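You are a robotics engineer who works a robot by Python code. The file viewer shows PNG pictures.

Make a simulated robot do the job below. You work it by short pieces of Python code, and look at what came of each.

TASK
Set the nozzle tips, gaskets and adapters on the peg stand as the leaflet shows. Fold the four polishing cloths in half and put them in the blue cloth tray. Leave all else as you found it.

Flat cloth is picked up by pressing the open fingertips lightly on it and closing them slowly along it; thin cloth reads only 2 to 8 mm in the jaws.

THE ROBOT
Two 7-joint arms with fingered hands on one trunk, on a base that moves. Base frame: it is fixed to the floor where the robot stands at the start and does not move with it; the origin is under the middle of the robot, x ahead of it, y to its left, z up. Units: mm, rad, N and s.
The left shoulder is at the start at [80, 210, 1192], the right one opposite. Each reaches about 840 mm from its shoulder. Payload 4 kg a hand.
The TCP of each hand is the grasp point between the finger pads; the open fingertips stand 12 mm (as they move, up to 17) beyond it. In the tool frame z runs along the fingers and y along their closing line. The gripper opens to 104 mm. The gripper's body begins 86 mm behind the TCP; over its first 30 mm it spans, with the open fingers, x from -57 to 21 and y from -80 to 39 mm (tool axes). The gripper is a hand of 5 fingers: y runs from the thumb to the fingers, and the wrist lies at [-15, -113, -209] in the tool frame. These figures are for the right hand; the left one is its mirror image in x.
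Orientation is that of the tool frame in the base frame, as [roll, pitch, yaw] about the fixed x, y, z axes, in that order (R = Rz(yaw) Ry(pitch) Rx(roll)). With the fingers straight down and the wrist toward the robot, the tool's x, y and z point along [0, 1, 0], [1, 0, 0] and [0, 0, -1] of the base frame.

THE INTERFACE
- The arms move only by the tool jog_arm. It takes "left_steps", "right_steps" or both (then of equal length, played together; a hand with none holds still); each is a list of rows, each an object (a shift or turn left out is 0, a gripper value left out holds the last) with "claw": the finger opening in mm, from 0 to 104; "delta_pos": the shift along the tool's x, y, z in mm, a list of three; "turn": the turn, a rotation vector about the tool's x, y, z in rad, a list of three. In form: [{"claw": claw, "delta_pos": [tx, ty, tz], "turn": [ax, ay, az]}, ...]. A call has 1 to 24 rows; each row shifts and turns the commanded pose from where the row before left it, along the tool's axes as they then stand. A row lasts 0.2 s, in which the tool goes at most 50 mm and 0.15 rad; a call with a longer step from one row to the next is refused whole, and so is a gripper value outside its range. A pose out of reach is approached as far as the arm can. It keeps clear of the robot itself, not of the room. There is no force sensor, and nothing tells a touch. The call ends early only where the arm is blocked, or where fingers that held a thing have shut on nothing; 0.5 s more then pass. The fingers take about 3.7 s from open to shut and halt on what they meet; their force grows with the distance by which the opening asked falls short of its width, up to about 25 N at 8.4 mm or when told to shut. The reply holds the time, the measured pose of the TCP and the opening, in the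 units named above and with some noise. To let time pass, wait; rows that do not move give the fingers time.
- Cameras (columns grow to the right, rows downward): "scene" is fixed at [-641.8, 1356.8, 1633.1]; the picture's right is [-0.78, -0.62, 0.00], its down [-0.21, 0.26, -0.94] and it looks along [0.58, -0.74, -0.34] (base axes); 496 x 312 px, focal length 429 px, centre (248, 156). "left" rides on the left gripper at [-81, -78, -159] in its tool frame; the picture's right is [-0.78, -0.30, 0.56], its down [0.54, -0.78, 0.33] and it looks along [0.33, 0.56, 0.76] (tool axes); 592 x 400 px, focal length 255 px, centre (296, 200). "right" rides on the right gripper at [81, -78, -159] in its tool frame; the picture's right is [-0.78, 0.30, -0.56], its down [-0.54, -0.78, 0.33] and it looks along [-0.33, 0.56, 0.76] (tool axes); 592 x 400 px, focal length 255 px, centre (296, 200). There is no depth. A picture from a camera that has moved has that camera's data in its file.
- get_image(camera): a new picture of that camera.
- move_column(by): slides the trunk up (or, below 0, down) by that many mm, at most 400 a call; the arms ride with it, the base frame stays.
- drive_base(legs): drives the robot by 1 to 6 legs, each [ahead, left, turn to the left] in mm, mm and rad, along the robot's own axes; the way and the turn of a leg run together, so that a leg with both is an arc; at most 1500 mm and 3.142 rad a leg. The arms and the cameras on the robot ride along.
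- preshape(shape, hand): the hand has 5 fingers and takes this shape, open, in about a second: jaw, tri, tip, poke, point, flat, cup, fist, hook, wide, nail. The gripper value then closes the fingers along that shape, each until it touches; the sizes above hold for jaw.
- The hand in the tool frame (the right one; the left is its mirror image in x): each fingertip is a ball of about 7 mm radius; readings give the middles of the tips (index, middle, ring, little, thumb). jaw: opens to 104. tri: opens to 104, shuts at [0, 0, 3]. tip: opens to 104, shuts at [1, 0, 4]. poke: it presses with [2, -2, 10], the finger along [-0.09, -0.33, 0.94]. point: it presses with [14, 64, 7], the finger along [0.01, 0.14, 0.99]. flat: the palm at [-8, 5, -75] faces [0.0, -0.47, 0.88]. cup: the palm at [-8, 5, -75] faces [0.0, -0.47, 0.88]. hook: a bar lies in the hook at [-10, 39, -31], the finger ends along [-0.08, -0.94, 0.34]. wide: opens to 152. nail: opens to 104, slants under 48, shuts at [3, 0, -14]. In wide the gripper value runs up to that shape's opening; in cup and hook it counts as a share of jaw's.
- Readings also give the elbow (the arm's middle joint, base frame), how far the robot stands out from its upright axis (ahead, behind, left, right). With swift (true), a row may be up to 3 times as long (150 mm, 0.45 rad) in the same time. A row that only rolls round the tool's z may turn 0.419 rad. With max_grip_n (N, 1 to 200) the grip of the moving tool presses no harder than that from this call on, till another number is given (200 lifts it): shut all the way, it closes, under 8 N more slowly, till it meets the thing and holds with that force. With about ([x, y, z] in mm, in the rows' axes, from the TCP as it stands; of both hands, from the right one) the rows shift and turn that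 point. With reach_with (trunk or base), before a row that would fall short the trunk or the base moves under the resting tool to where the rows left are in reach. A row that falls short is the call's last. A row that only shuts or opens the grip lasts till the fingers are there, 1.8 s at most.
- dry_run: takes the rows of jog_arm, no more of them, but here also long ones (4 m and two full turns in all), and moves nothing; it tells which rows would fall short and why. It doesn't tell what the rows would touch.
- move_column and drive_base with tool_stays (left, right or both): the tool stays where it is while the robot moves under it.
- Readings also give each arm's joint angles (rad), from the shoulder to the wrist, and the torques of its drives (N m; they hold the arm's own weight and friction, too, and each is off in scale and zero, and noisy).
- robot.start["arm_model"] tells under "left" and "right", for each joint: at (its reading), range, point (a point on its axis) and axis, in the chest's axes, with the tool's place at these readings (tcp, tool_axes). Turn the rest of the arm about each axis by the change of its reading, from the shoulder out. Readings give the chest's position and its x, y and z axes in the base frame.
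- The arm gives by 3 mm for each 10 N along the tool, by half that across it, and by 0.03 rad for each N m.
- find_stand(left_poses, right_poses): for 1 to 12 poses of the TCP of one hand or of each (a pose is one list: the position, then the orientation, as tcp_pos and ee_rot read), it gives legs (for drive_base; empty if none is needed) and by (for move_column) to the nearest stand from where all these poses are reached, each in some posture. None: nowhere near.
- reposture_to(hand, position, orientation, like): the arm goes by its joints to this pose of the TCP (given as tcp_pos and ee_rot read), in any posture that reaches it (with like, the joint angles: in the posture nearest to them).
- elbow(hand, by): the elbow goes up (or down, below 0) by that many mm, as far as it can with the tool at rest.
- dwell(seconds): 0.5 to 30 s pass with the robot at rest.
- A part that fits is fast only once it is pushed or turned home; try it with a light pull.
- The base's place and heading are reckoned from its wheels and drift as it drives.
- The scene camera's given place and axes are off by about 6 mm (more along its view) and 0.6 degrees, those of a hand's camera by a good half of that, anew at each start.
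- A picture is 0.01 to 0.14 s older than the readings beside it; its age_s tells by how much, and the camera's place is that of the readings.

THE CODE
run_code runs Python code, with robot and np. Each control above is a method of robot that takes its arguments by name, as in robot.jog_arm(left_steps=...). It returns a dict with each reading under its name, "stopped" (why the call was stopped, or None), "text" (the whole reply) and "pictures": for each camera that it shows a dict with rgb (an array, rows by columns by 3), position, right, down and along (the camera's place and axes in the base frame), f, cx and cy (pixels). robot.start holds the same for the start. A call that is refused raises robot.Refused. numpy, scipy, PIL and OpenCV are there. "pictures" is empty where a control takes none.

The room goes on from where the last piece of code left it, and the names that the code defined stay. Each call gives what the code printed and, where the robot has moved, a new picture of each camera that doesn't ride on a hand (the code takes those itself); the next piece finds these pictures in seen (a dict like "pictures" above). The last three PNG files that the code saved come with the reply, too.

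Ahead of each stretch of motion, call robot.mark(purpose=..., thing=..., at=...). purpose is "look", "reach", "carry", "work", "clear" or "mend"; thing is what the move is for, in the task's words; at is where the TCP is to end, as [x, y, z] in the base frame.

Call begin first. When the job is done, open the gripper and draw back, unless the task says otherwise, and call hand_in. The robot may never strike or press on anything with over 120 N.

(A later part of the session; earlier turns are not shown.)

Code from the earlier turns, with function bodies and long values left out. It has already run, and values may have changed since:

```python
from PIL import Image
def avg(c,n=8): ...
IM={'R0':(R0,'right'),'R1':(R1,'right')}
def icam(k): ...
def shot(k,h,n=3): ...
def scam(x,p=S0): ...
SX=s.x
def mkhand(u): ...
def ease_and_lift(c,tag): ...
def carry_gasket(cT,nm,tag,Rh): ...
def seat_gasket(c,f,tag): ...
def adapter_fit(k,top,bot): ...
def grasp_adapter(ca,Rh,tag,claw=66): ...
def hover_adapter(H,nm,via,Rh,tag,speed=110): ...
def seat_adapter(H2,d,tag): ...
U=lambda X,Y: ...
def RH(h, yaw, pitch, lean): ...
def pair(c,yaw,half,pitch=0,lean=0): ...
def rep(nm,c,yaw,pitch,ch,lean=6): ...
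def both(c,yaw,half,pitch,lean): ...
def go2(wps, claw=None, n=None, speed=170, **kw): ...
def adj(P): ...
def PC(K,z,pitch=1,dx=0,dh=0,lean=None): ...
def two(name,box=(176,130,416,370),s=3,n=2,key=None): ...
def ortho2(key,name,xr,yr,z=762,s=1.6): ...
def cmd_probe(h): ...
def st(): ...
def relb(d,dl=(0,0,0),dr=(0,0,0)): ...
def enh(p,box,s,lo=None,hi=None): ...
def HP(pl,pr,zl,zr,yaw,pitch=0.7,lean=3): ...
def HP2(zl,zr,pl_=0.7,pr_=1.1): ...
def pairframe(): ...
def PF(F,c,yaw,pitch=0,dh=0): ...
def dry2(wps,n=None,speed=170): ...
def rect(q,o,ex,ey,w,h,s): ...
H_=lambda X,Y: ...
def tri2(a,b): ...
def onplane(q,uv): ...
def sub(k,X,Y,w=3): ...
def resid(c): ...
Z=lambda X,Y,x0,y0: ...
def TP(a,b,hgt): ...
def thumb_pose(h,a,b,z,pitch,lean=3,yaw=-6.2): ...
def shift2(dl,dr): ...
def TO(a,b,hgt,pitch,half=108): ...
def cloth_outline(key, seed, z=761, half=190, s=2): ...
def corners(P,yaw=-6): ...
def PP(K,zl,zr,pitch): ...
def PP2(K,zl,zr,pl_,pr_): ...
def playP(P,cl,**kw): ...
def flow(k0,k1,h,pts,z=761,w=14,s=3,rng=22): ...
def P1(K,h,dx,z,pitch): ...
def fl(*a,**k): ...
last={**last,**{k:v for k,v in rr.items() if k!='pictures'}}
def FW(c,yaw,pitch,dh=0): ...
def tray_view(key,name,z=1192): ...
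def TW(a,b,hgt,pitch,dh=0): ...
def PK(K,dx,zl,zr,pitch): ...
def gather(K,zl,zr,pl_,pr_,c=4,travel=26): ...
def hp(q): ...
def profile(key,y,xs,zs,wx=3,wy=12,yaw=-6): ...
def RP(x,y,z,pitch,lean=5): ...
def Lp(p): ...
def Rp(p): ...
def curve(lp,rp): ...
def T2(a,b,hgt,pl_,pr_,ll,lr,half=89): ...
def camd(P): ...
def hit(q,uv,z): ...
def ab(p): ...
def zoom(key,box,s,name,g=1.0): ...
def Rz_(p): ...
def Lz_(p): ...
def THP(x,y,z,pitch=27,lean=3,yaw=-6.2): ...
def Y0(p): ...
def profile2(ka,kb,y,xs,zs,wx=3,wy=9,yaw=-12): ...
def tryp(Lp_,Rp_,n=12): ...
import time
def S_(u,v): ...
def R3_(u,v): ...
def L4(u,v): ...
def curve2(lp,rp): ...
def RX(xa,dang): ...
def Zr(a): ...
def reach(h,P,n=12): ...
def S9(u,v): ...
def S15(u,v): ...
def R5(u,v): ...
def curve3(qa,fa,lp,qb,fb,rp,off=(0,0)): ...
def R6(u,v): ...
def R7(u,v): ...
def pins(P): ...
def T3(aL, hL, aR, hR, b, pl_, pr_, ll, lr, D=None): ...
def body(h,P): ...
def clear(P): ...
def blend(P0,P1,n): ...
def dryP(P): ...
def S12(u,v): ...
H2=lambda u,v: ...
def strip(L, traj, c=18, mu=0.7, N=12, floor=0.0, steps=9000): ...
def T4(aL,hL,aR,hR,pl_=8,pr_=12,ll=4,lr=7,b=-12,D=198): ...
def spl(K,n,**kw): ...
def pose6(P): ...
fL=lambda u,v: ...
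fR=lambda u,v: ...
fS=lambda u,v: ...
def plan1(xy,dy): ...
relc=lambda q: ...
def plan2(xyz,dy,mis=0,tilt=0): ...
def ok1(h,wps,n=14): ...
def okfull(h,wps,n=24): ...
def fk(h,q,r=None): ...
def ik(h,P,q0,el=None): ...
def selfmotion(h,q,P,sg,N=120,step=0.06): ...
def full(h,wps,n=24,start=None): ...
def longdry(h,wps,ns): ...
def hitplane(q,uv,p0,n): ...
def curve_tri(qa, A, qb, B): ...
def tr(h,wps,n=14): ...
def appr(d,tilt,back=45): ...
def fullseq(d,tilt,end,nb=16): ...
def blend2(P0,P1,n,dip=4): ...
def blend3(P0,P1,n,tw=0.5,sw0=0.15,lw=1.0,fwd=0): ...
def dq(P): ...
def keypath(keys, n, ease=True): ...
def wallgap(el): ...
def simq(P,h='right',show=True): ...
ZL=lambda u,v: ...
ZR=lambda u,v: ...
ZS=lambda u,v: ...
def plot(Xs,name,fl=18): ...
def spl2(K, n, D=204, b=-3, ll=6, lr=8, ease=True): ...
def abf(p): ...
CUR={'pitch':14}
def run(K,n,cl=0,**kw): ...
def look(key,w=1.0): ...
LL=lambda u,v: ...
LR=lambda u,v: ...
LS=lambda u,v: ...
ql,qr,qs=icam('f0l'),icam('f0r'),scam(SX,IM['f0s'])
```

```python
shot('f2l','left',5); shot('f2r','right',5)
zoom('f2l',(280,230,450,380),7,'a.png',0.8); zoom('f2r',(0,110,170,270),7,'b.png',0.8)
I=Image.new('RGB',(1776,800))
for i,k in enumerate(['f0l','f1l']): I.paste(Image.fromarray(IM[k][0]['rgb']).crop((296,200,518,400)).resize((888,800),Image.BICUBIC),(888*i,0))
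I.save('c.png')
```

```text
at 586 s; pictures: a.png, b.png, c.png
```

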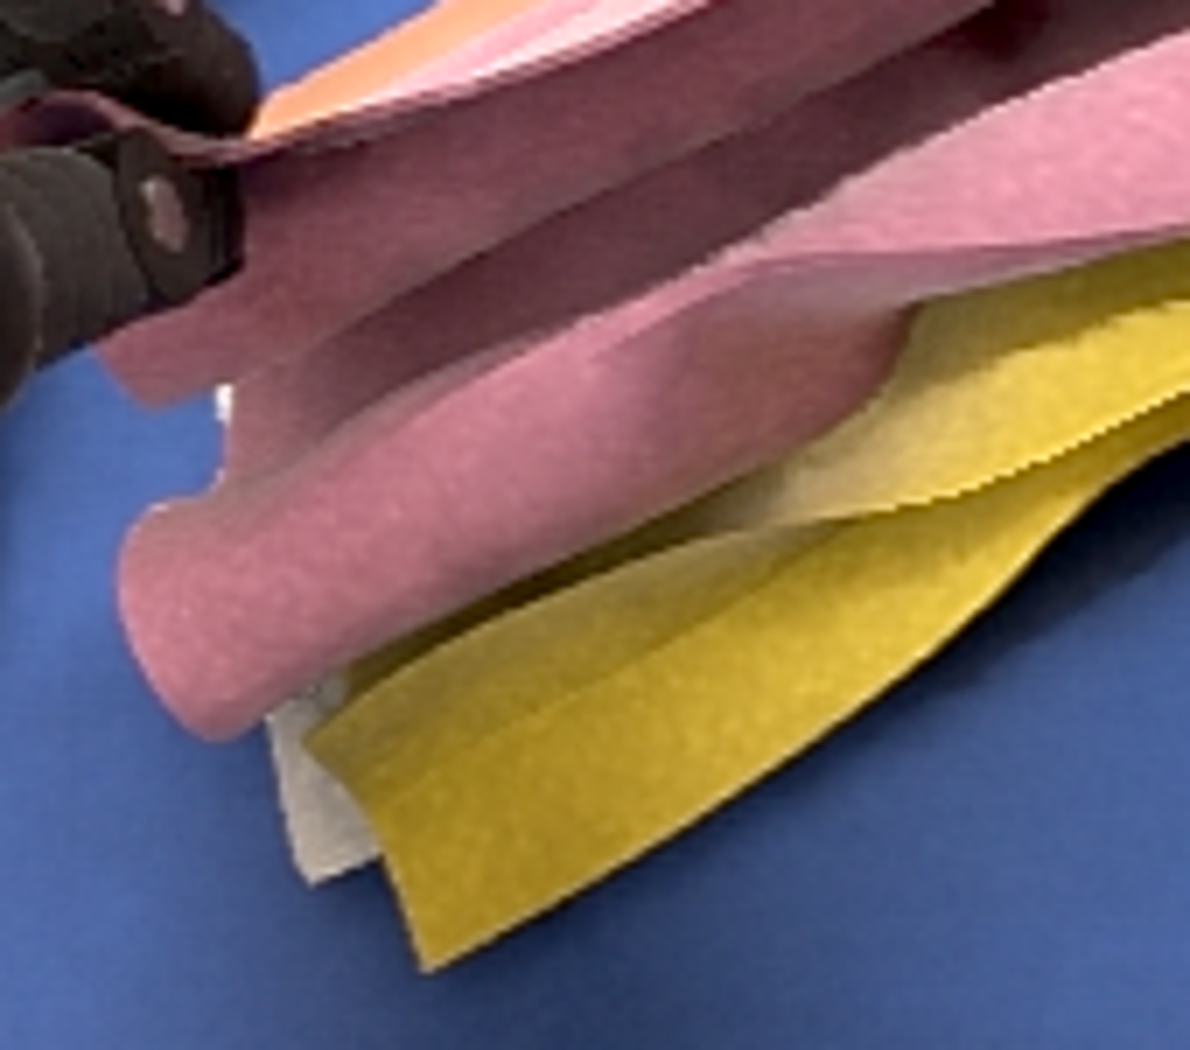

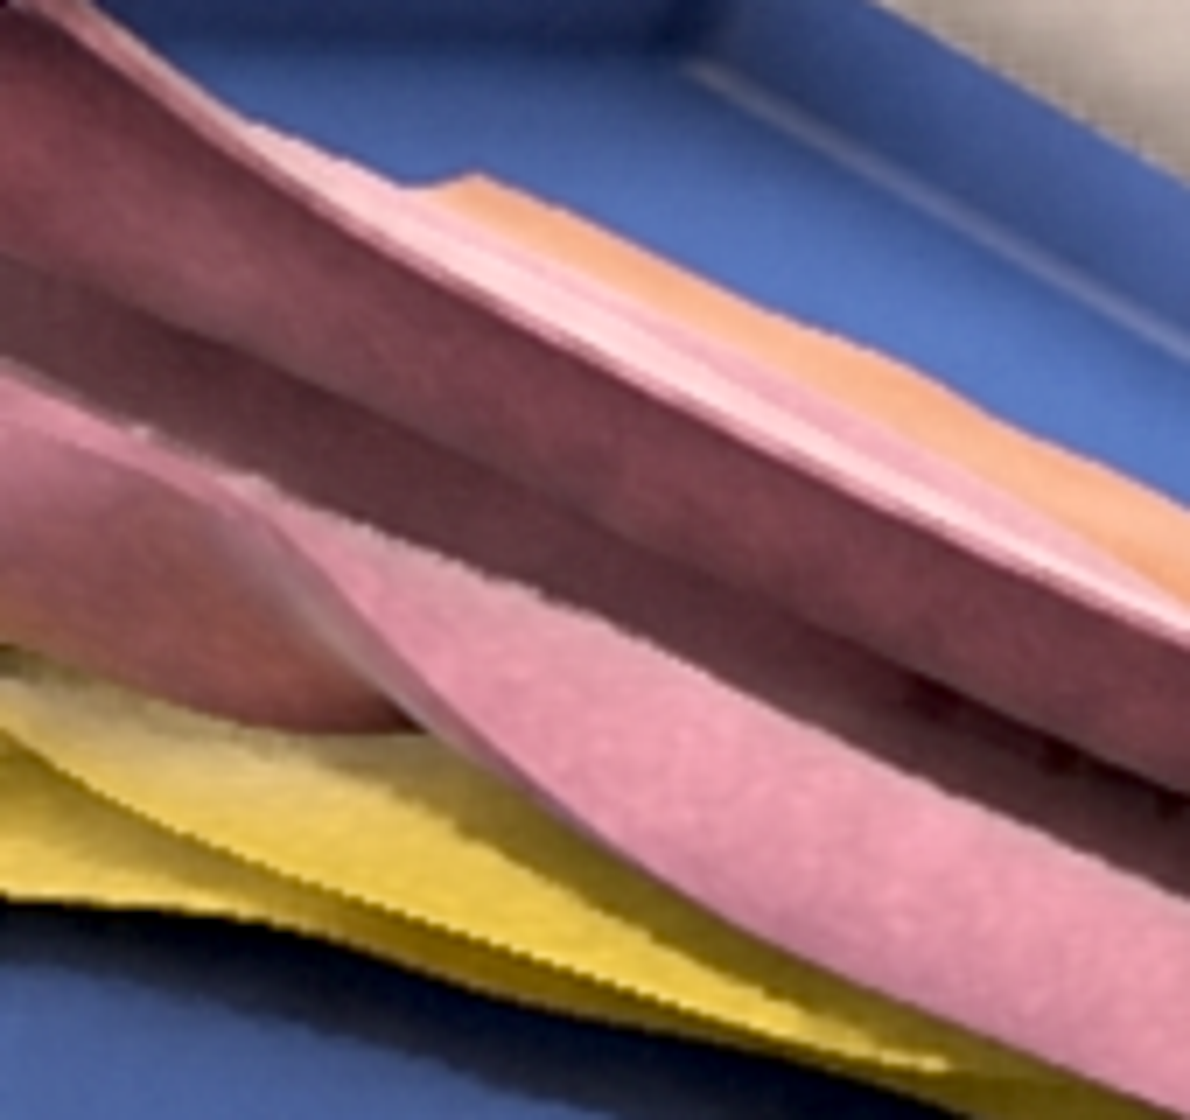

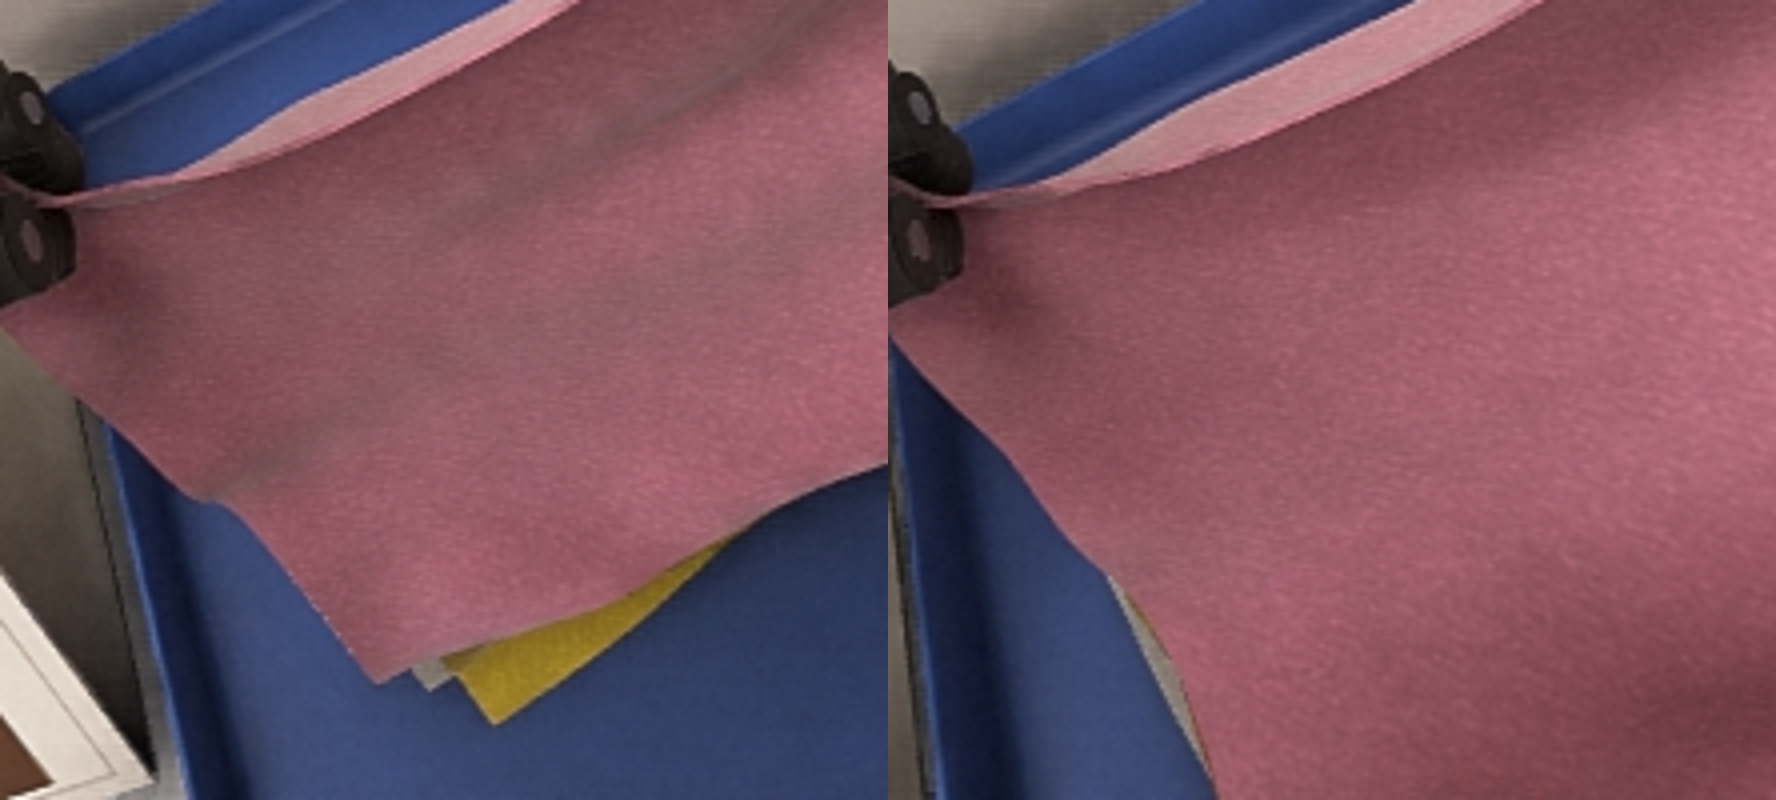

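```python
robot.mark(purpose='mend',thing='pink cloth',at=TP(-20,-110,165).round(0).tolist())
run([(-26,100,-16,100,30),(-20,170,-16,170,14)],9,b=-8); look('f3')
```

```text
left tcp [ 525.3  -39.9 1336.1] err [-0.94 -1.73 -0.49] roterr(mrad) [ 2. -0. -5.] grip 0.0 elbow [115.0, -10.0, 1346.0]
right tcp [ 508.3 -242.4 1336.6] err [-0.78  0.02 -0.21] roterr(mrad) [-1. -4.  1.] grip 0.0 elbow [130.0, -425.0, 1361.0]
t 587.9 stopped None chest [-121.0, 5.5, 1460.0]
gap 44
at 588 s; pictures: scene, a.png, b.png
```

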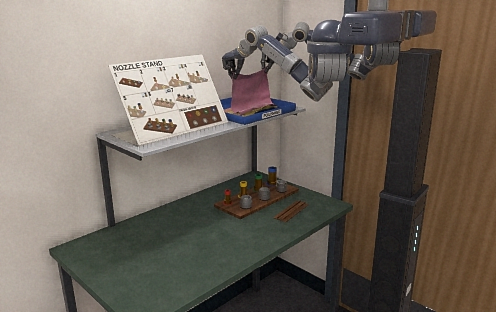

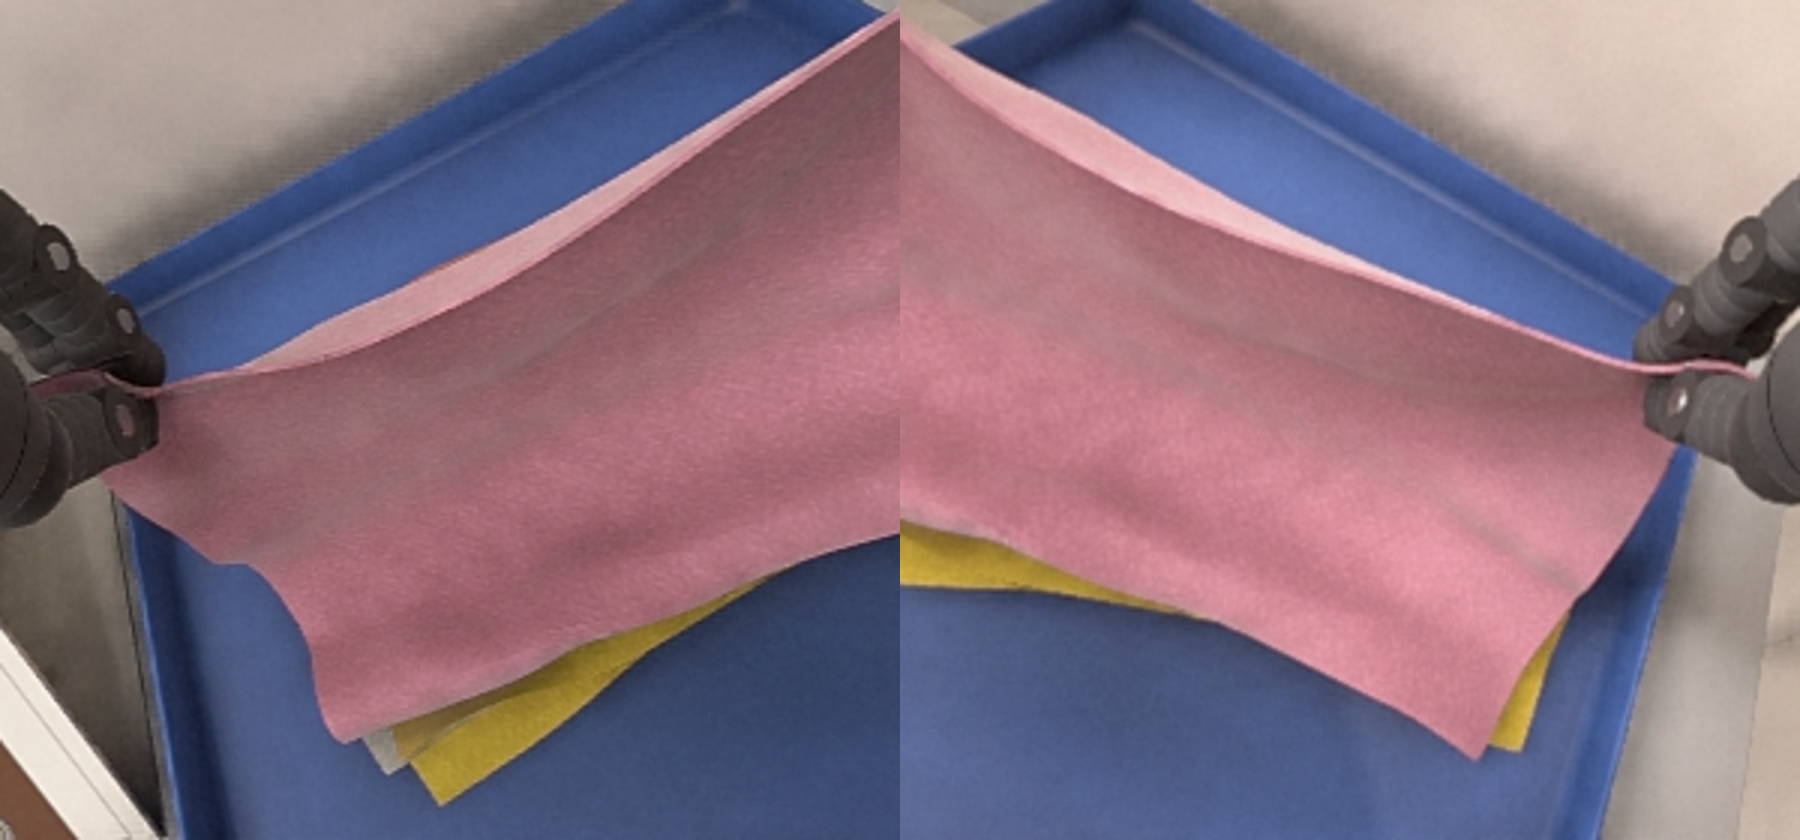

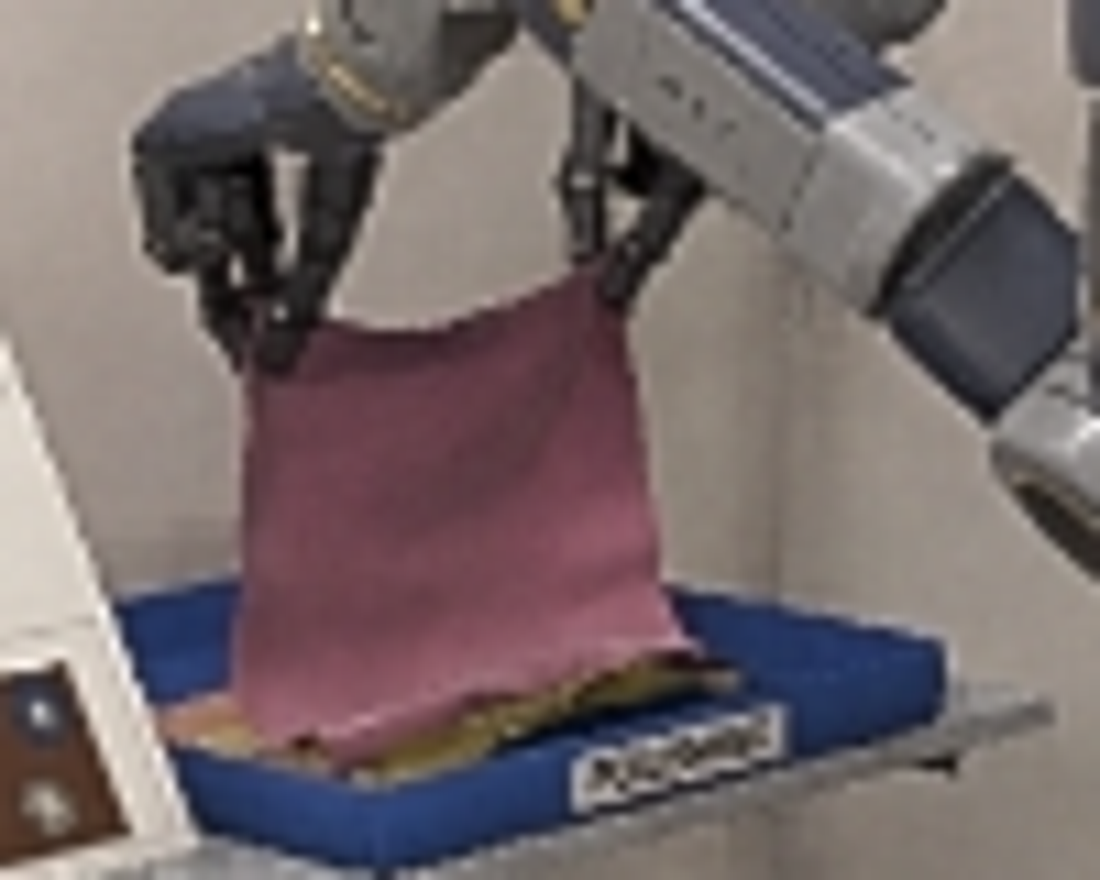

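```python
shot('f3l','left',5); shot('f3r','right',5); IM['f3s']=avg('scene',8)
zoom('f3l',(330,280,500,400),7,'a.png',0.8); zoom('f3r',(0,230,260,400),5,'b.png',0.8)
Image.fromarray(IM['f3s']['rgb']).crop((225,92,285,124)).resize((1440,768),Image.BICUBIC).save('c.png')
```

```text
at 588 s; pictures: a.png, b.png, c.png
```

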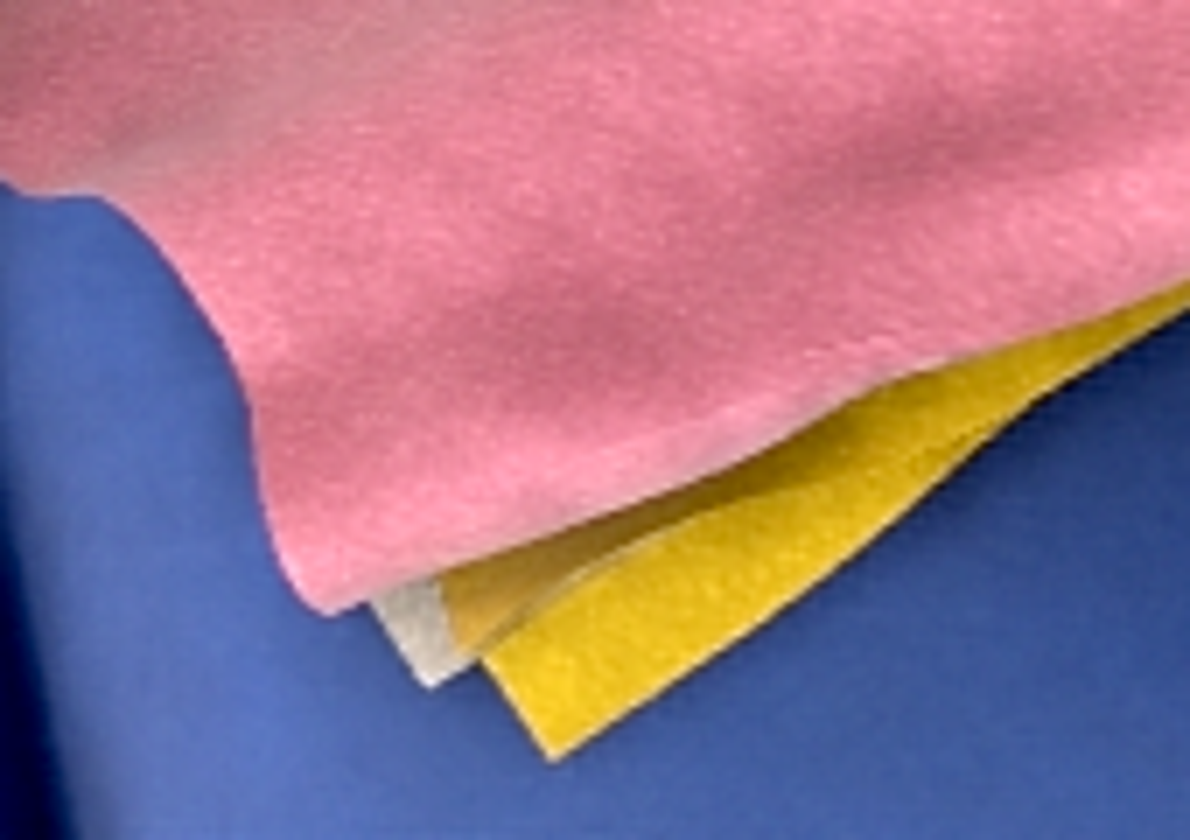

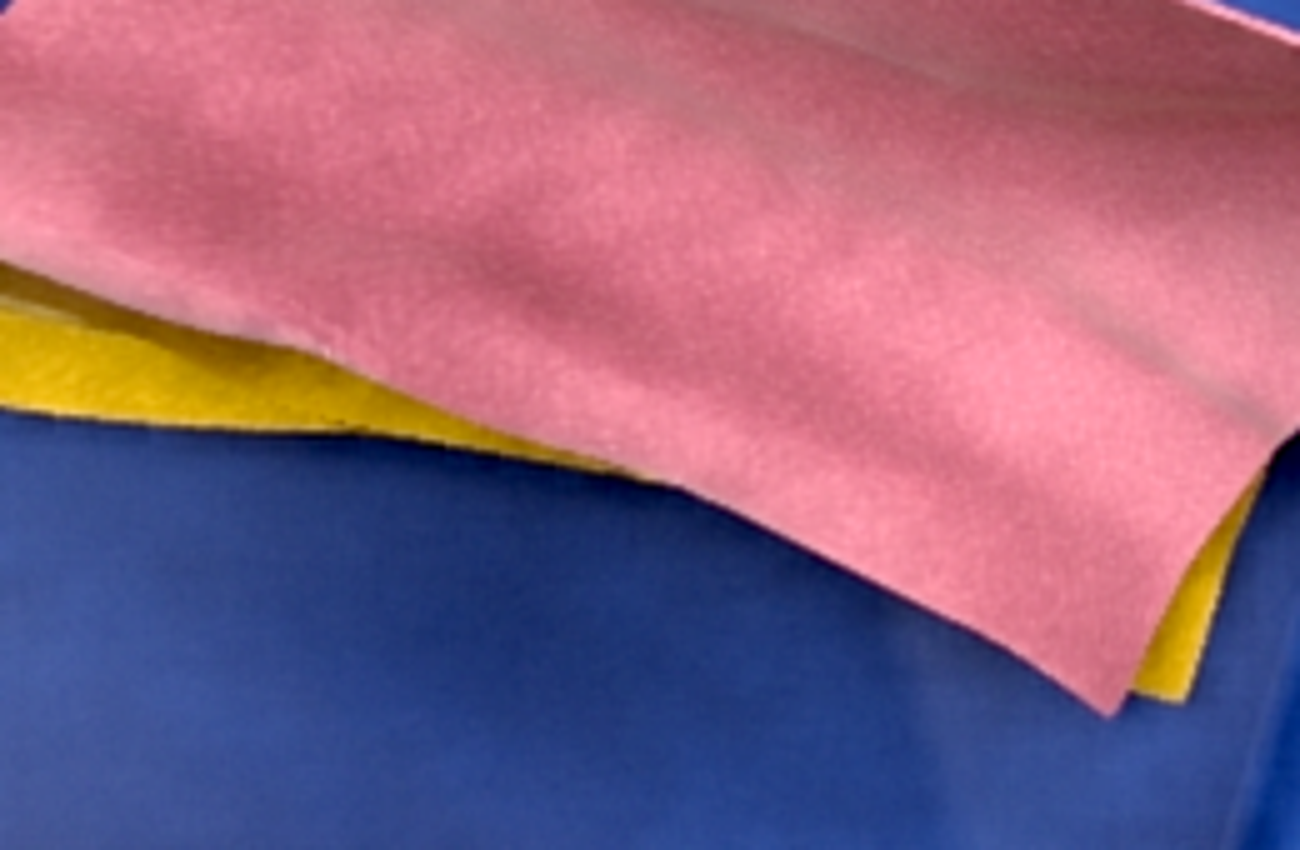

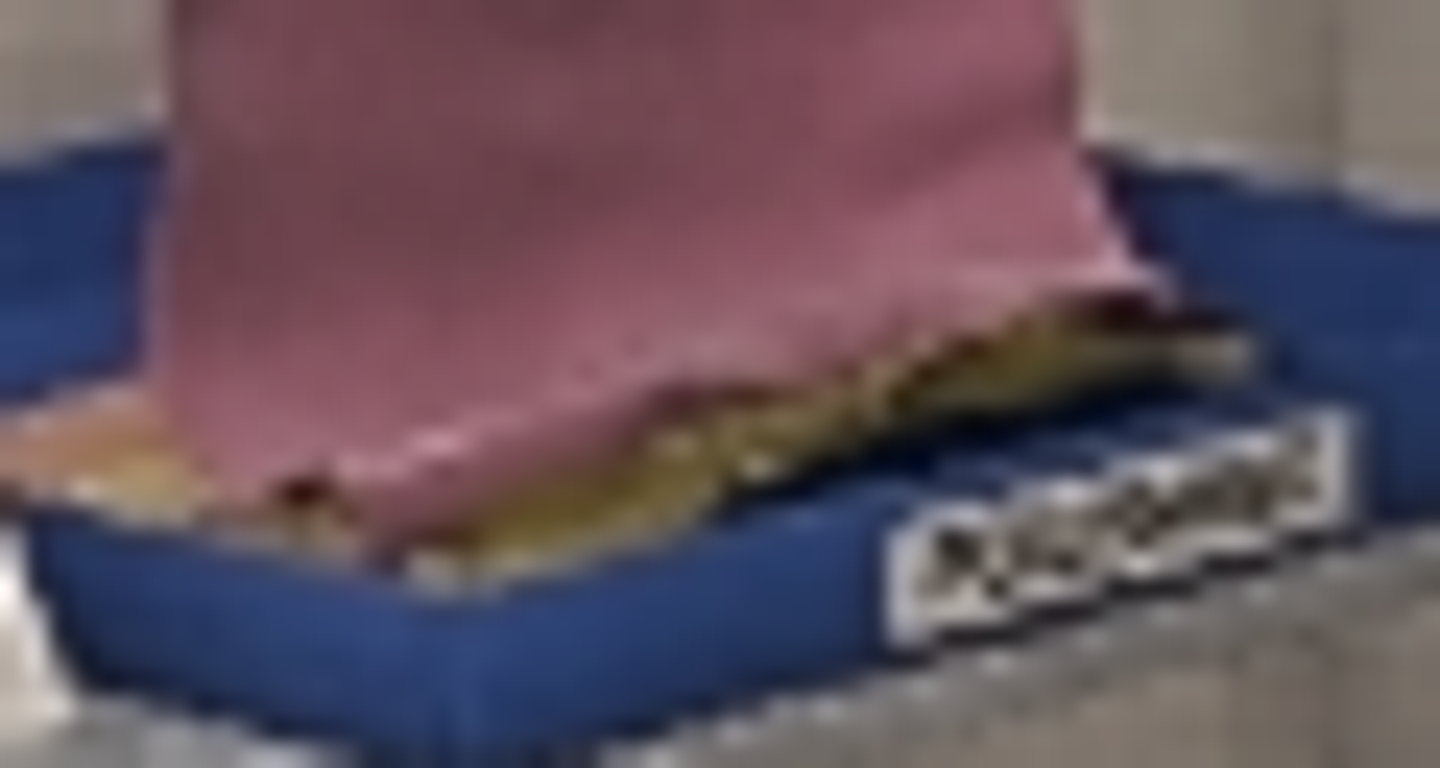

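```python
robot.mark(purpose='mend',thing='pink cloth',at=TP(12,-110,203).round(0).tolist())
run([(12,203,12,200,6)],7,b=-6); look('f4')
```

```text
left tcp [ 558.4  -42.2 1369.1] err [-0.49 -2.47 -0.17] roterr(mrad) [-0. -3. -1.] grip 0.0 elbow [165.0, 8.0, 1410.0]
right tcp [ 537.3 -244.4 1365.9] err [-0.45 -0.81 -0.46] roterr(mrad) [ 2. -0. -0.] grip 0.0 elbow [170.0, -406.0, 1411.0]
t 590.2 stopped None chest [-120.6, 5.5, 1460.0]
gap 67
at 591 s; pictures: scene, a.png, b.png
```

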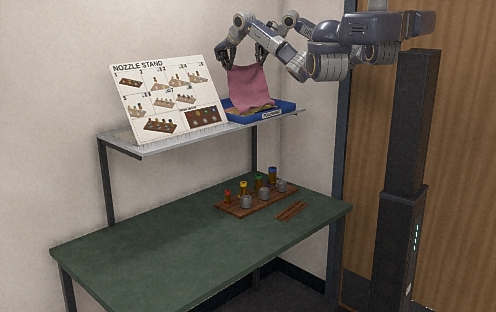

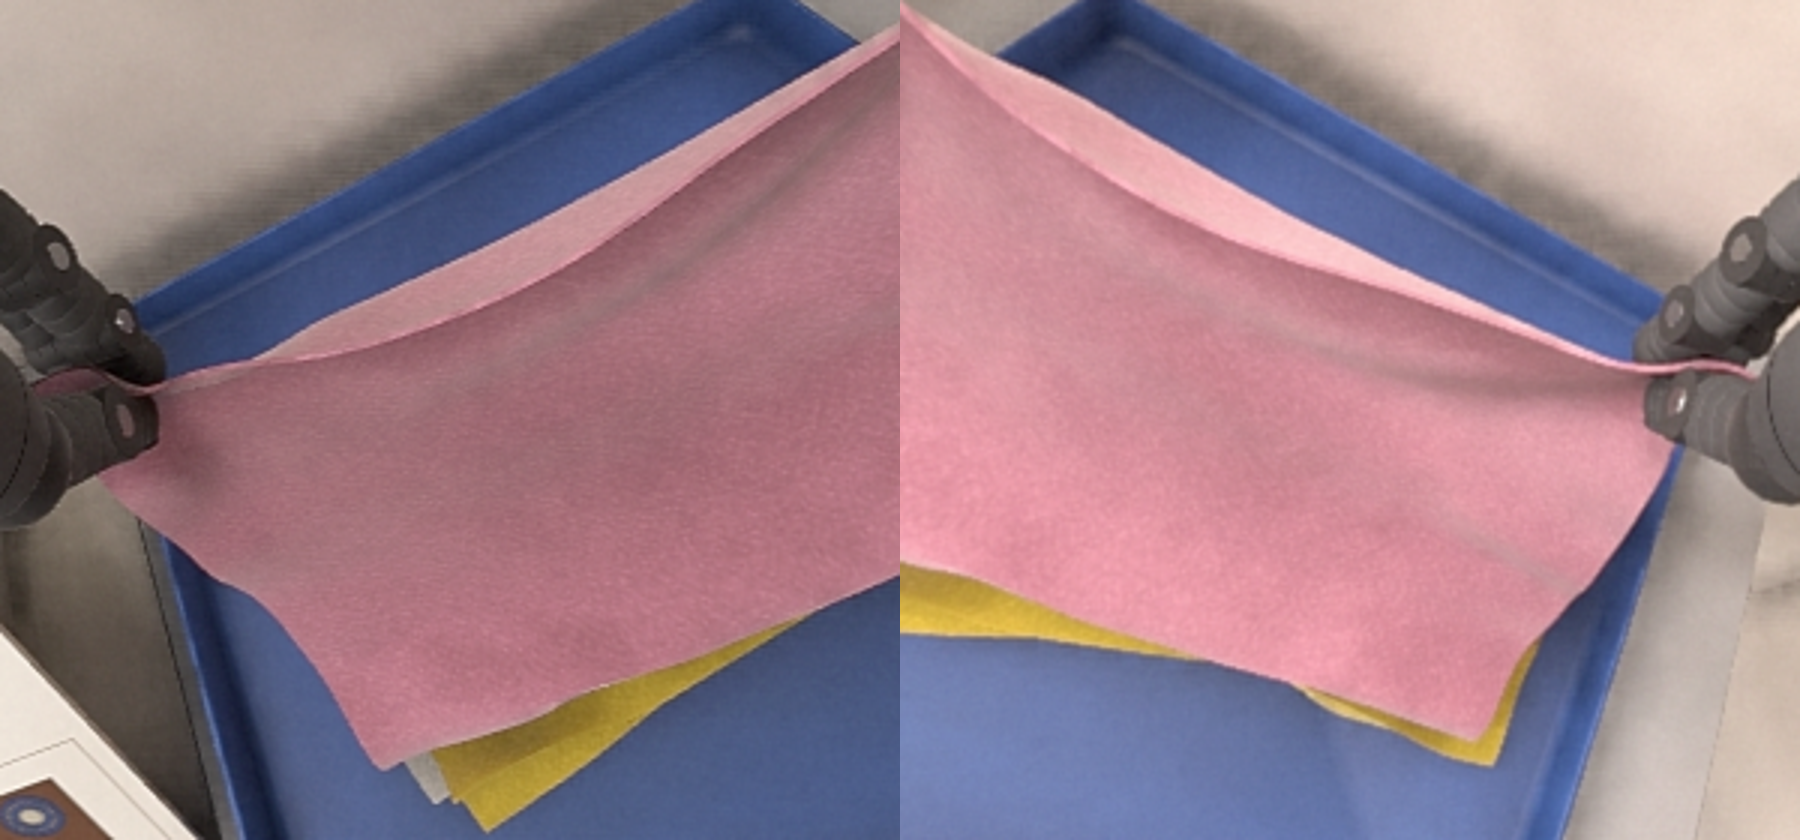

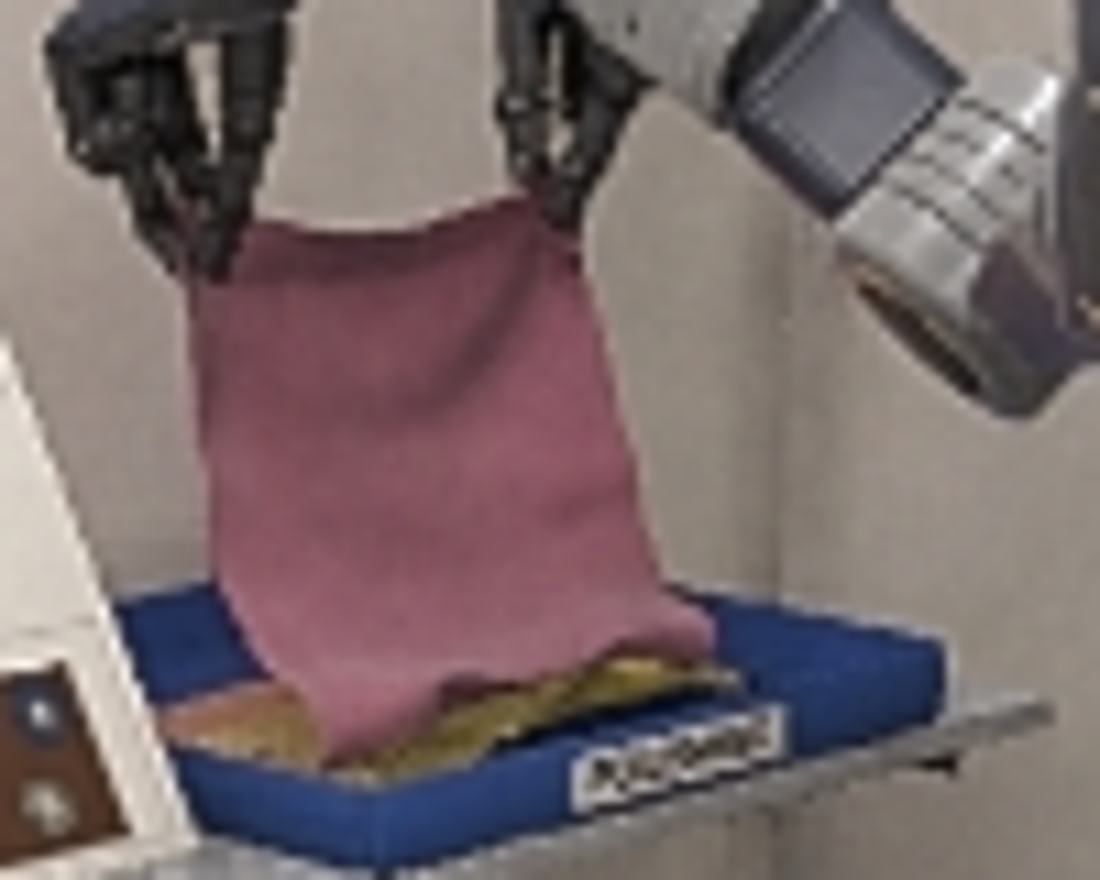

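```python
shot('f4l','left',6); shot('f4r','right',6); IM['f4s']=avg('scene',8)
zoom('f4l',(300,260,592,400),5,'a.png',0.8); zoom('f4r',(0,240,292,400),5,'b.png',0.8)
Image.fromarray(IM['f4s']['rgb']).crop((222,85,282,124)).resize((1440,936),Image.BICUBIC).save('c.png')
for b in (95,70,40,10,-30,-70,-110):
    p0=TP(0,b,0); res=[]
    for a in range(-75,10,12):
        w=TP(a,b,0); o=profile('f4',w[1],[w[0]],np.arange(1162,1290,1.0),wx=5,wy=10)[0]; res.append((a,round(o[1]-1162),o[2]))
    print(b,res)
```

```text
95 [(-75, 10, 0.0), (-63, 0, 0.39), (-51, 40, 0.24), (-39, 44, 0.3), (-27, 53, 0.24), (-15, 81, 0.25), (-3, 112, 0.22), (9, 109, 0.22)]
70 [(-75, 38, 0.4), (-63, 8, 0.4), (-51, 42, 0.53), (-39, 45, 0.45), (-27, 4, 0.32), (-15, 63, 0.31), (-3, 101, 0.27), (9, 24, 0.3)]
40 [(-75, 13, 0.91), (-63, 47, 0.7), (-51, 39, 0.67), (-39, 41, 0.54), (-27, 50, 0.49), (-15, 71, 0.34), (-3, 108, 0.25), (9, 62, 0.2)]
10 [(-75, 23, 0.9), (-63, 36, 0.48), (-51, 37, 0.75), (-39, 41, 0.65), (-27, 50, 0.48), (-15, 64, 0.38), (-3, 77, 0.22), (9, 0, 0.24)]
-30 [(-75, 3, 0.25), (-63, 29, 0.79), (-51, 38, 0.72), (-39, 42, 0.71), (-27, 50, 0.59), (-15, 62, 0.49), (-3, 95, 0.29), (9, 102, 0.24)]
-70 [(-75, 15, 0.24), (-63, 18, 0.87), (-51, 41, 0.74), (-39, 45, 0.7), (-27, 51, 0.57), (-15, 61, 0.53), (-3, 72, 0.32), (9, 103, 0.35)]
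-110 [(-75, 0, 0.0), (-63, 0, 0.0), (-51, 16, 0.03), (-39, 41, 0.16), (-27, 51, 0.35), (-15, 63, 0.33), (-3, 98, 0.3), (9, 58, 0.27)]
at 591 s; pictures: a.png, b.png, c.png
```

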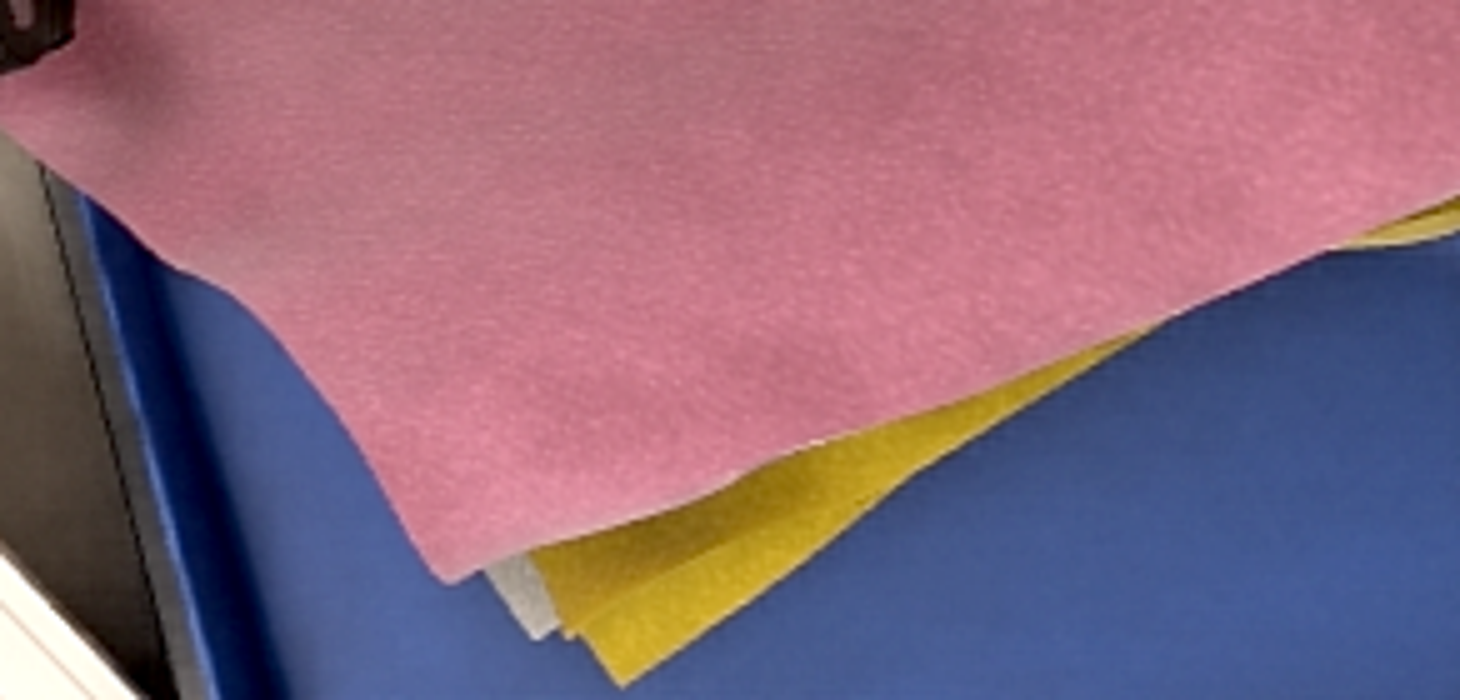

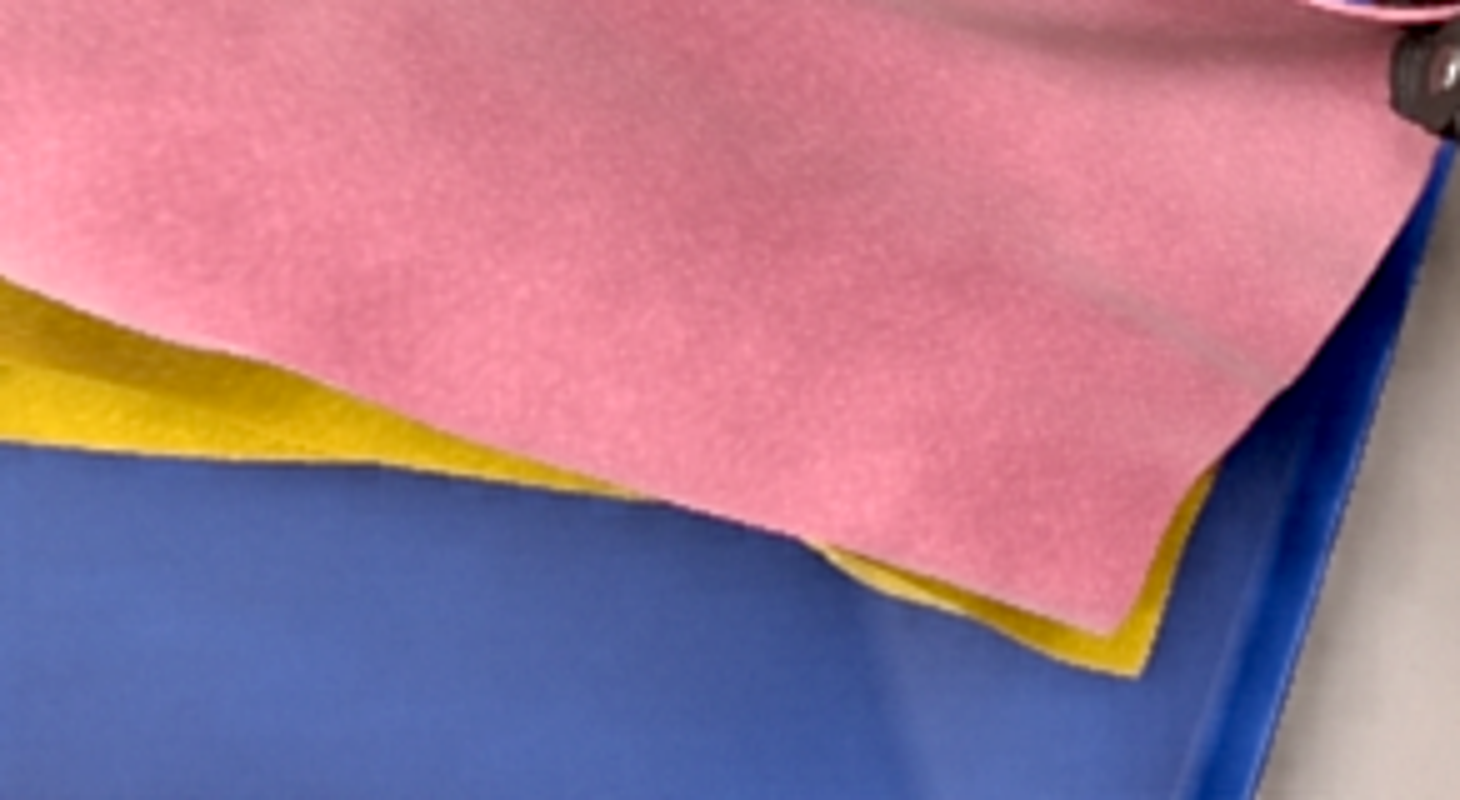

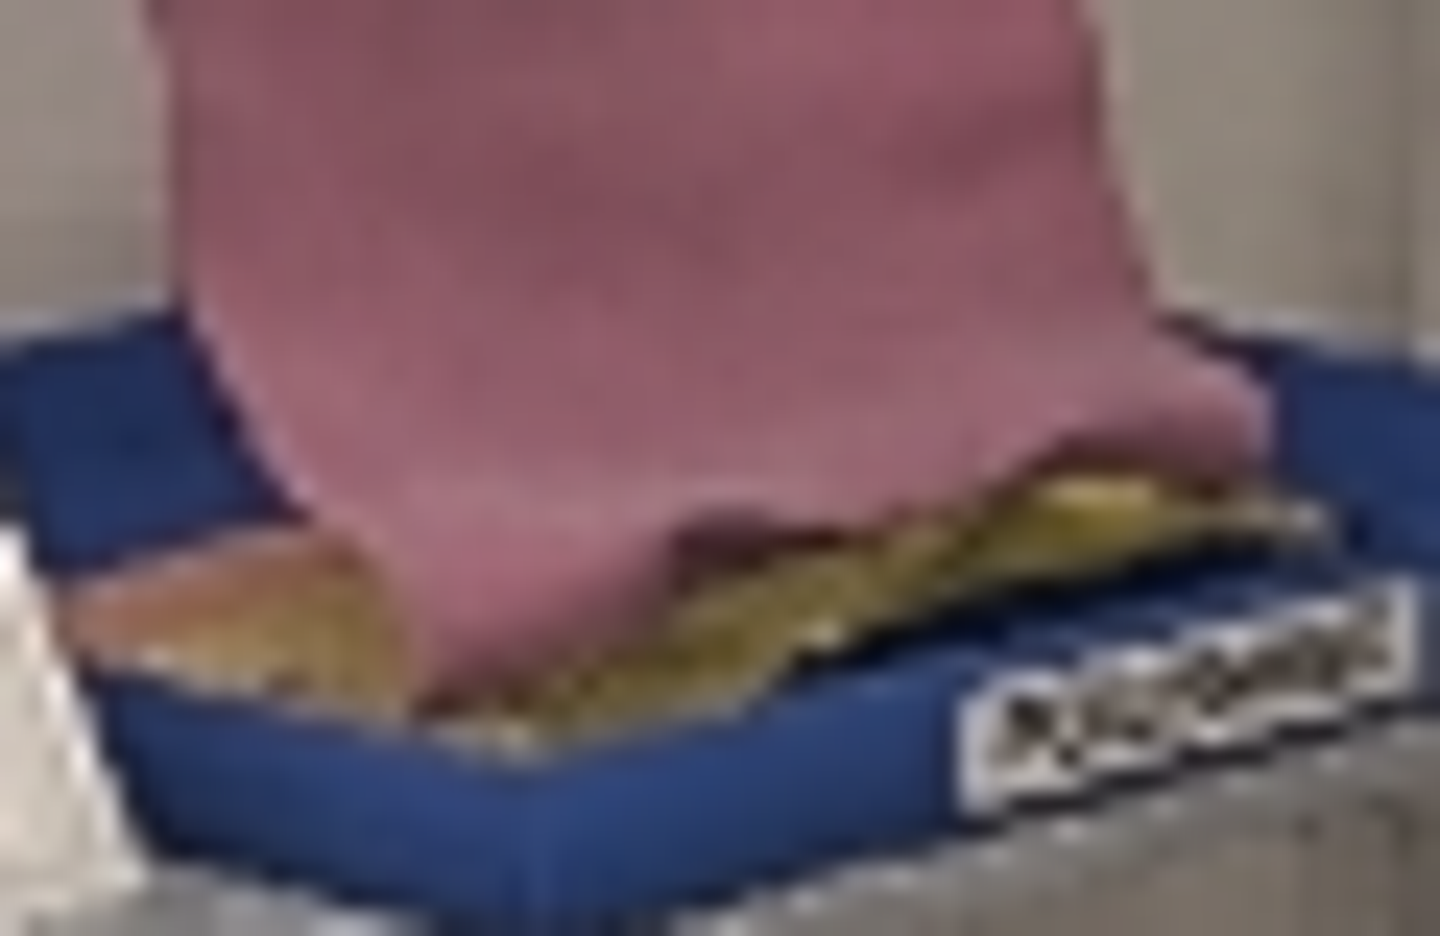

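```python
ks=[k for k in IM if k.endswith('l') and k[:-1]+'r' in IM]; print(ks[-45:])
for k in ks[-45:]:
    a,b=IM[k][0],IM[k[:-1]+'r'][0]
    if isinstance(a,dict): print(k,a['position'].round(0),b['position'].round(0))
```

```text
['y0l', 'y1l', '_pl', 'y2l', 'y3l', 'y4l', 'y5l', 'y6l', 'y7l', 'y8l', 'y9l', 'x0l', 'x1l', 'x2l', 'x3l', 'p0l', 'p1l', 'p2l', 'p3l', 'p4l', 'p5l', 'p6l', 'p7l', 'p8l', 'p9l', 'c0l', 'c1l', 'c2l', 'c5l', 'c6l', 'c7l', 'c8l', 'c9l', 'd0l', 'd1l', 'd2l', 'd3l', 'd4l', 'e0l', 'e1l', 'f0l', 'f1l', 'f2l', 'f3l', 'f4l']
y0l [ 340.  -83. 1341.] [ 330. -182. 1298.]
y1l [ 340.  -83. 1341.] [ 349. -184. 1298.]
_pl [ 340.  -83. 1341.] [ 349. -184. 1298.]
y2l [ 342.  -94. 1413.] [ 326. -159. 1382.]
y3l [ 282. -103. 1558.] [ 306. -230. 1412.]
y4l [ 282. -103. 1558.] [ 306. -230. 1412.]
y5l [ 440. -168. 1558.] [ 187. -140. 1373.]
y6l [ 440. -169. 1558.] [ 279. -129. 1377.]
y7l [ 440. -169. 1558.] [ 268. -125. 1375.]
y8l [ 495. -116. 1492.] [ 470. -176. 1462.]
y9l [ 490. -127. 1433.] [ 478. -194. 1398.]
x0l [ 480. -127. 1422.] [ 445. -193. 1362.]
x1l [ 397. -119. 1347.] [ 400. -182. 1336.]
x2l [ 375. -112. 1344.] [ 372. -178. 1338.]
x3l [ 358.  -96. 1430.] [ 353. -173. 1427.]
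p0l [ 217.  569. 1020.] [ 206.  496. 1020.]
p1l [550. 613. 944.] [538. 546. 944.]
p2l [568. 608. 934.] [557. 544. 934.]
p3l [581. 606. 935.] [569. 541. 935.]
p4l [577. 607. 970.] [565. 542. 969.]
p5l [ 382.  589. 1022.] [ 372.  520. 1022.]
p6l [ 302.  843. 1041.] [ 265.  672. 1261.]
p7l [ 301.  844. 1420.] [ 265.  673. 1639.]
p8l [ 224.  416. 1420.] [ 188.  245. 1639.]
p9l [ 168.  118. 1323.] [ 312.  283. 1623.]
c0l [ 168.  118. 1323.] [ 312.  283. 1623.]
c1l [ 215.  118. 1338.] [ 312.  283. 1623.]
c2l [ 215.  117. 1341.] [ 312.  283. 1623.]
c5l [ 152.  147. 1320.] [ 291.  298. 1563.]
c6l [ 152.  147. 1320.] [ 291.  298. 1563.]
c7l [ 246.  406. 1411.] [ 223. -234. 1413.]
c8l [ 246.  406. 1411.] [ 223. -234. 1413.]
c9l [ 299.  -50. 1680.] [ 223. -234. 1414.]
d0l [ 299.  -50. 1680.] [ 223. -234. 1414.]
d1l [ 460. -160. 1652.] [ 223. -234. 1414.]
d2l [ 460. -161. 1652.] [ 269.  -27. 1444.]
d3l [ 460. -161. 1652.] [ 324.  -22. 1440.]
d4l [ 460. -161. 1652.] [ 322.  -11. 1440.]
e0l [ 310.  -87. 1646.] [ 240. -159. 1431.]
e1l [ 359.  -81. 1600.] [ 350. -161. 1603.]
f0l [ 396.  -86. 1516.] [ 387. -166. 1519.]
f1l [ 451.  -91. 1434.] [ 441. -172. 1436.]
f2l [ 332. -100. 1305.] [ 327. -181. 1306.]
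f3l [ 404.  -93. 1478.] [ 396. -174. 1480.]
f4l [ 457.  -95. 1526.] [ 448. -176. 1525.]
at 591 s; pictures: none, as the robot has not moved
```

```python
for b in (85,60,30,0,-30,-60,-90,-120):
    res=[]
    for a in range(-75,95,15):
        w=TP(a,b,0); o=profile('x3',w[1],[w[0]],np.arange(1162,1215,1.0),wx=5,wy=10)[0]; res.append('%3d%s'%(round(o[1]-1162),' ' if o[2]>0.5 else '?'))
    print('%5d'%b,' '.join(res))
print('     ',' '.join('%3d '%a for a in range(-75,95,15)))
I=Image.new('RGB',(1184*3//2,600))
for i,h in enumerate('lr'): I.paste(Image.fromarray(IM['x3'+h][0]['rgb']).resize((888,600),Image.BICUBIC),(888*i,0))
I.save('a.png')
```

```text
85  16   10   10   10    9    8   10    4    7   15    8    0 
   60  22   10    9    9    8    7   20    7   29   16    2    4?
   30  21   19?  14   13   10    8    9   10    4    6    9    3 
    0  23   23   22   20   30?   8    7   12    7    6    4    5 
  -30  23   32   27   24   17?   9    7    8    7    6   11    0 
  -60  26   13   26   25   25   12    9    8   10    7    7   13?
  -90  28   26   23   25   24   15?  10    7    8    7   20    4 
 -120  13?  20   18   20   23   21?  12?  11    8    5    5   10 
      -75  -60  -45  -30  -15    0   15   30   45   60   75   90
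at 591 s; pictures: a.png
```

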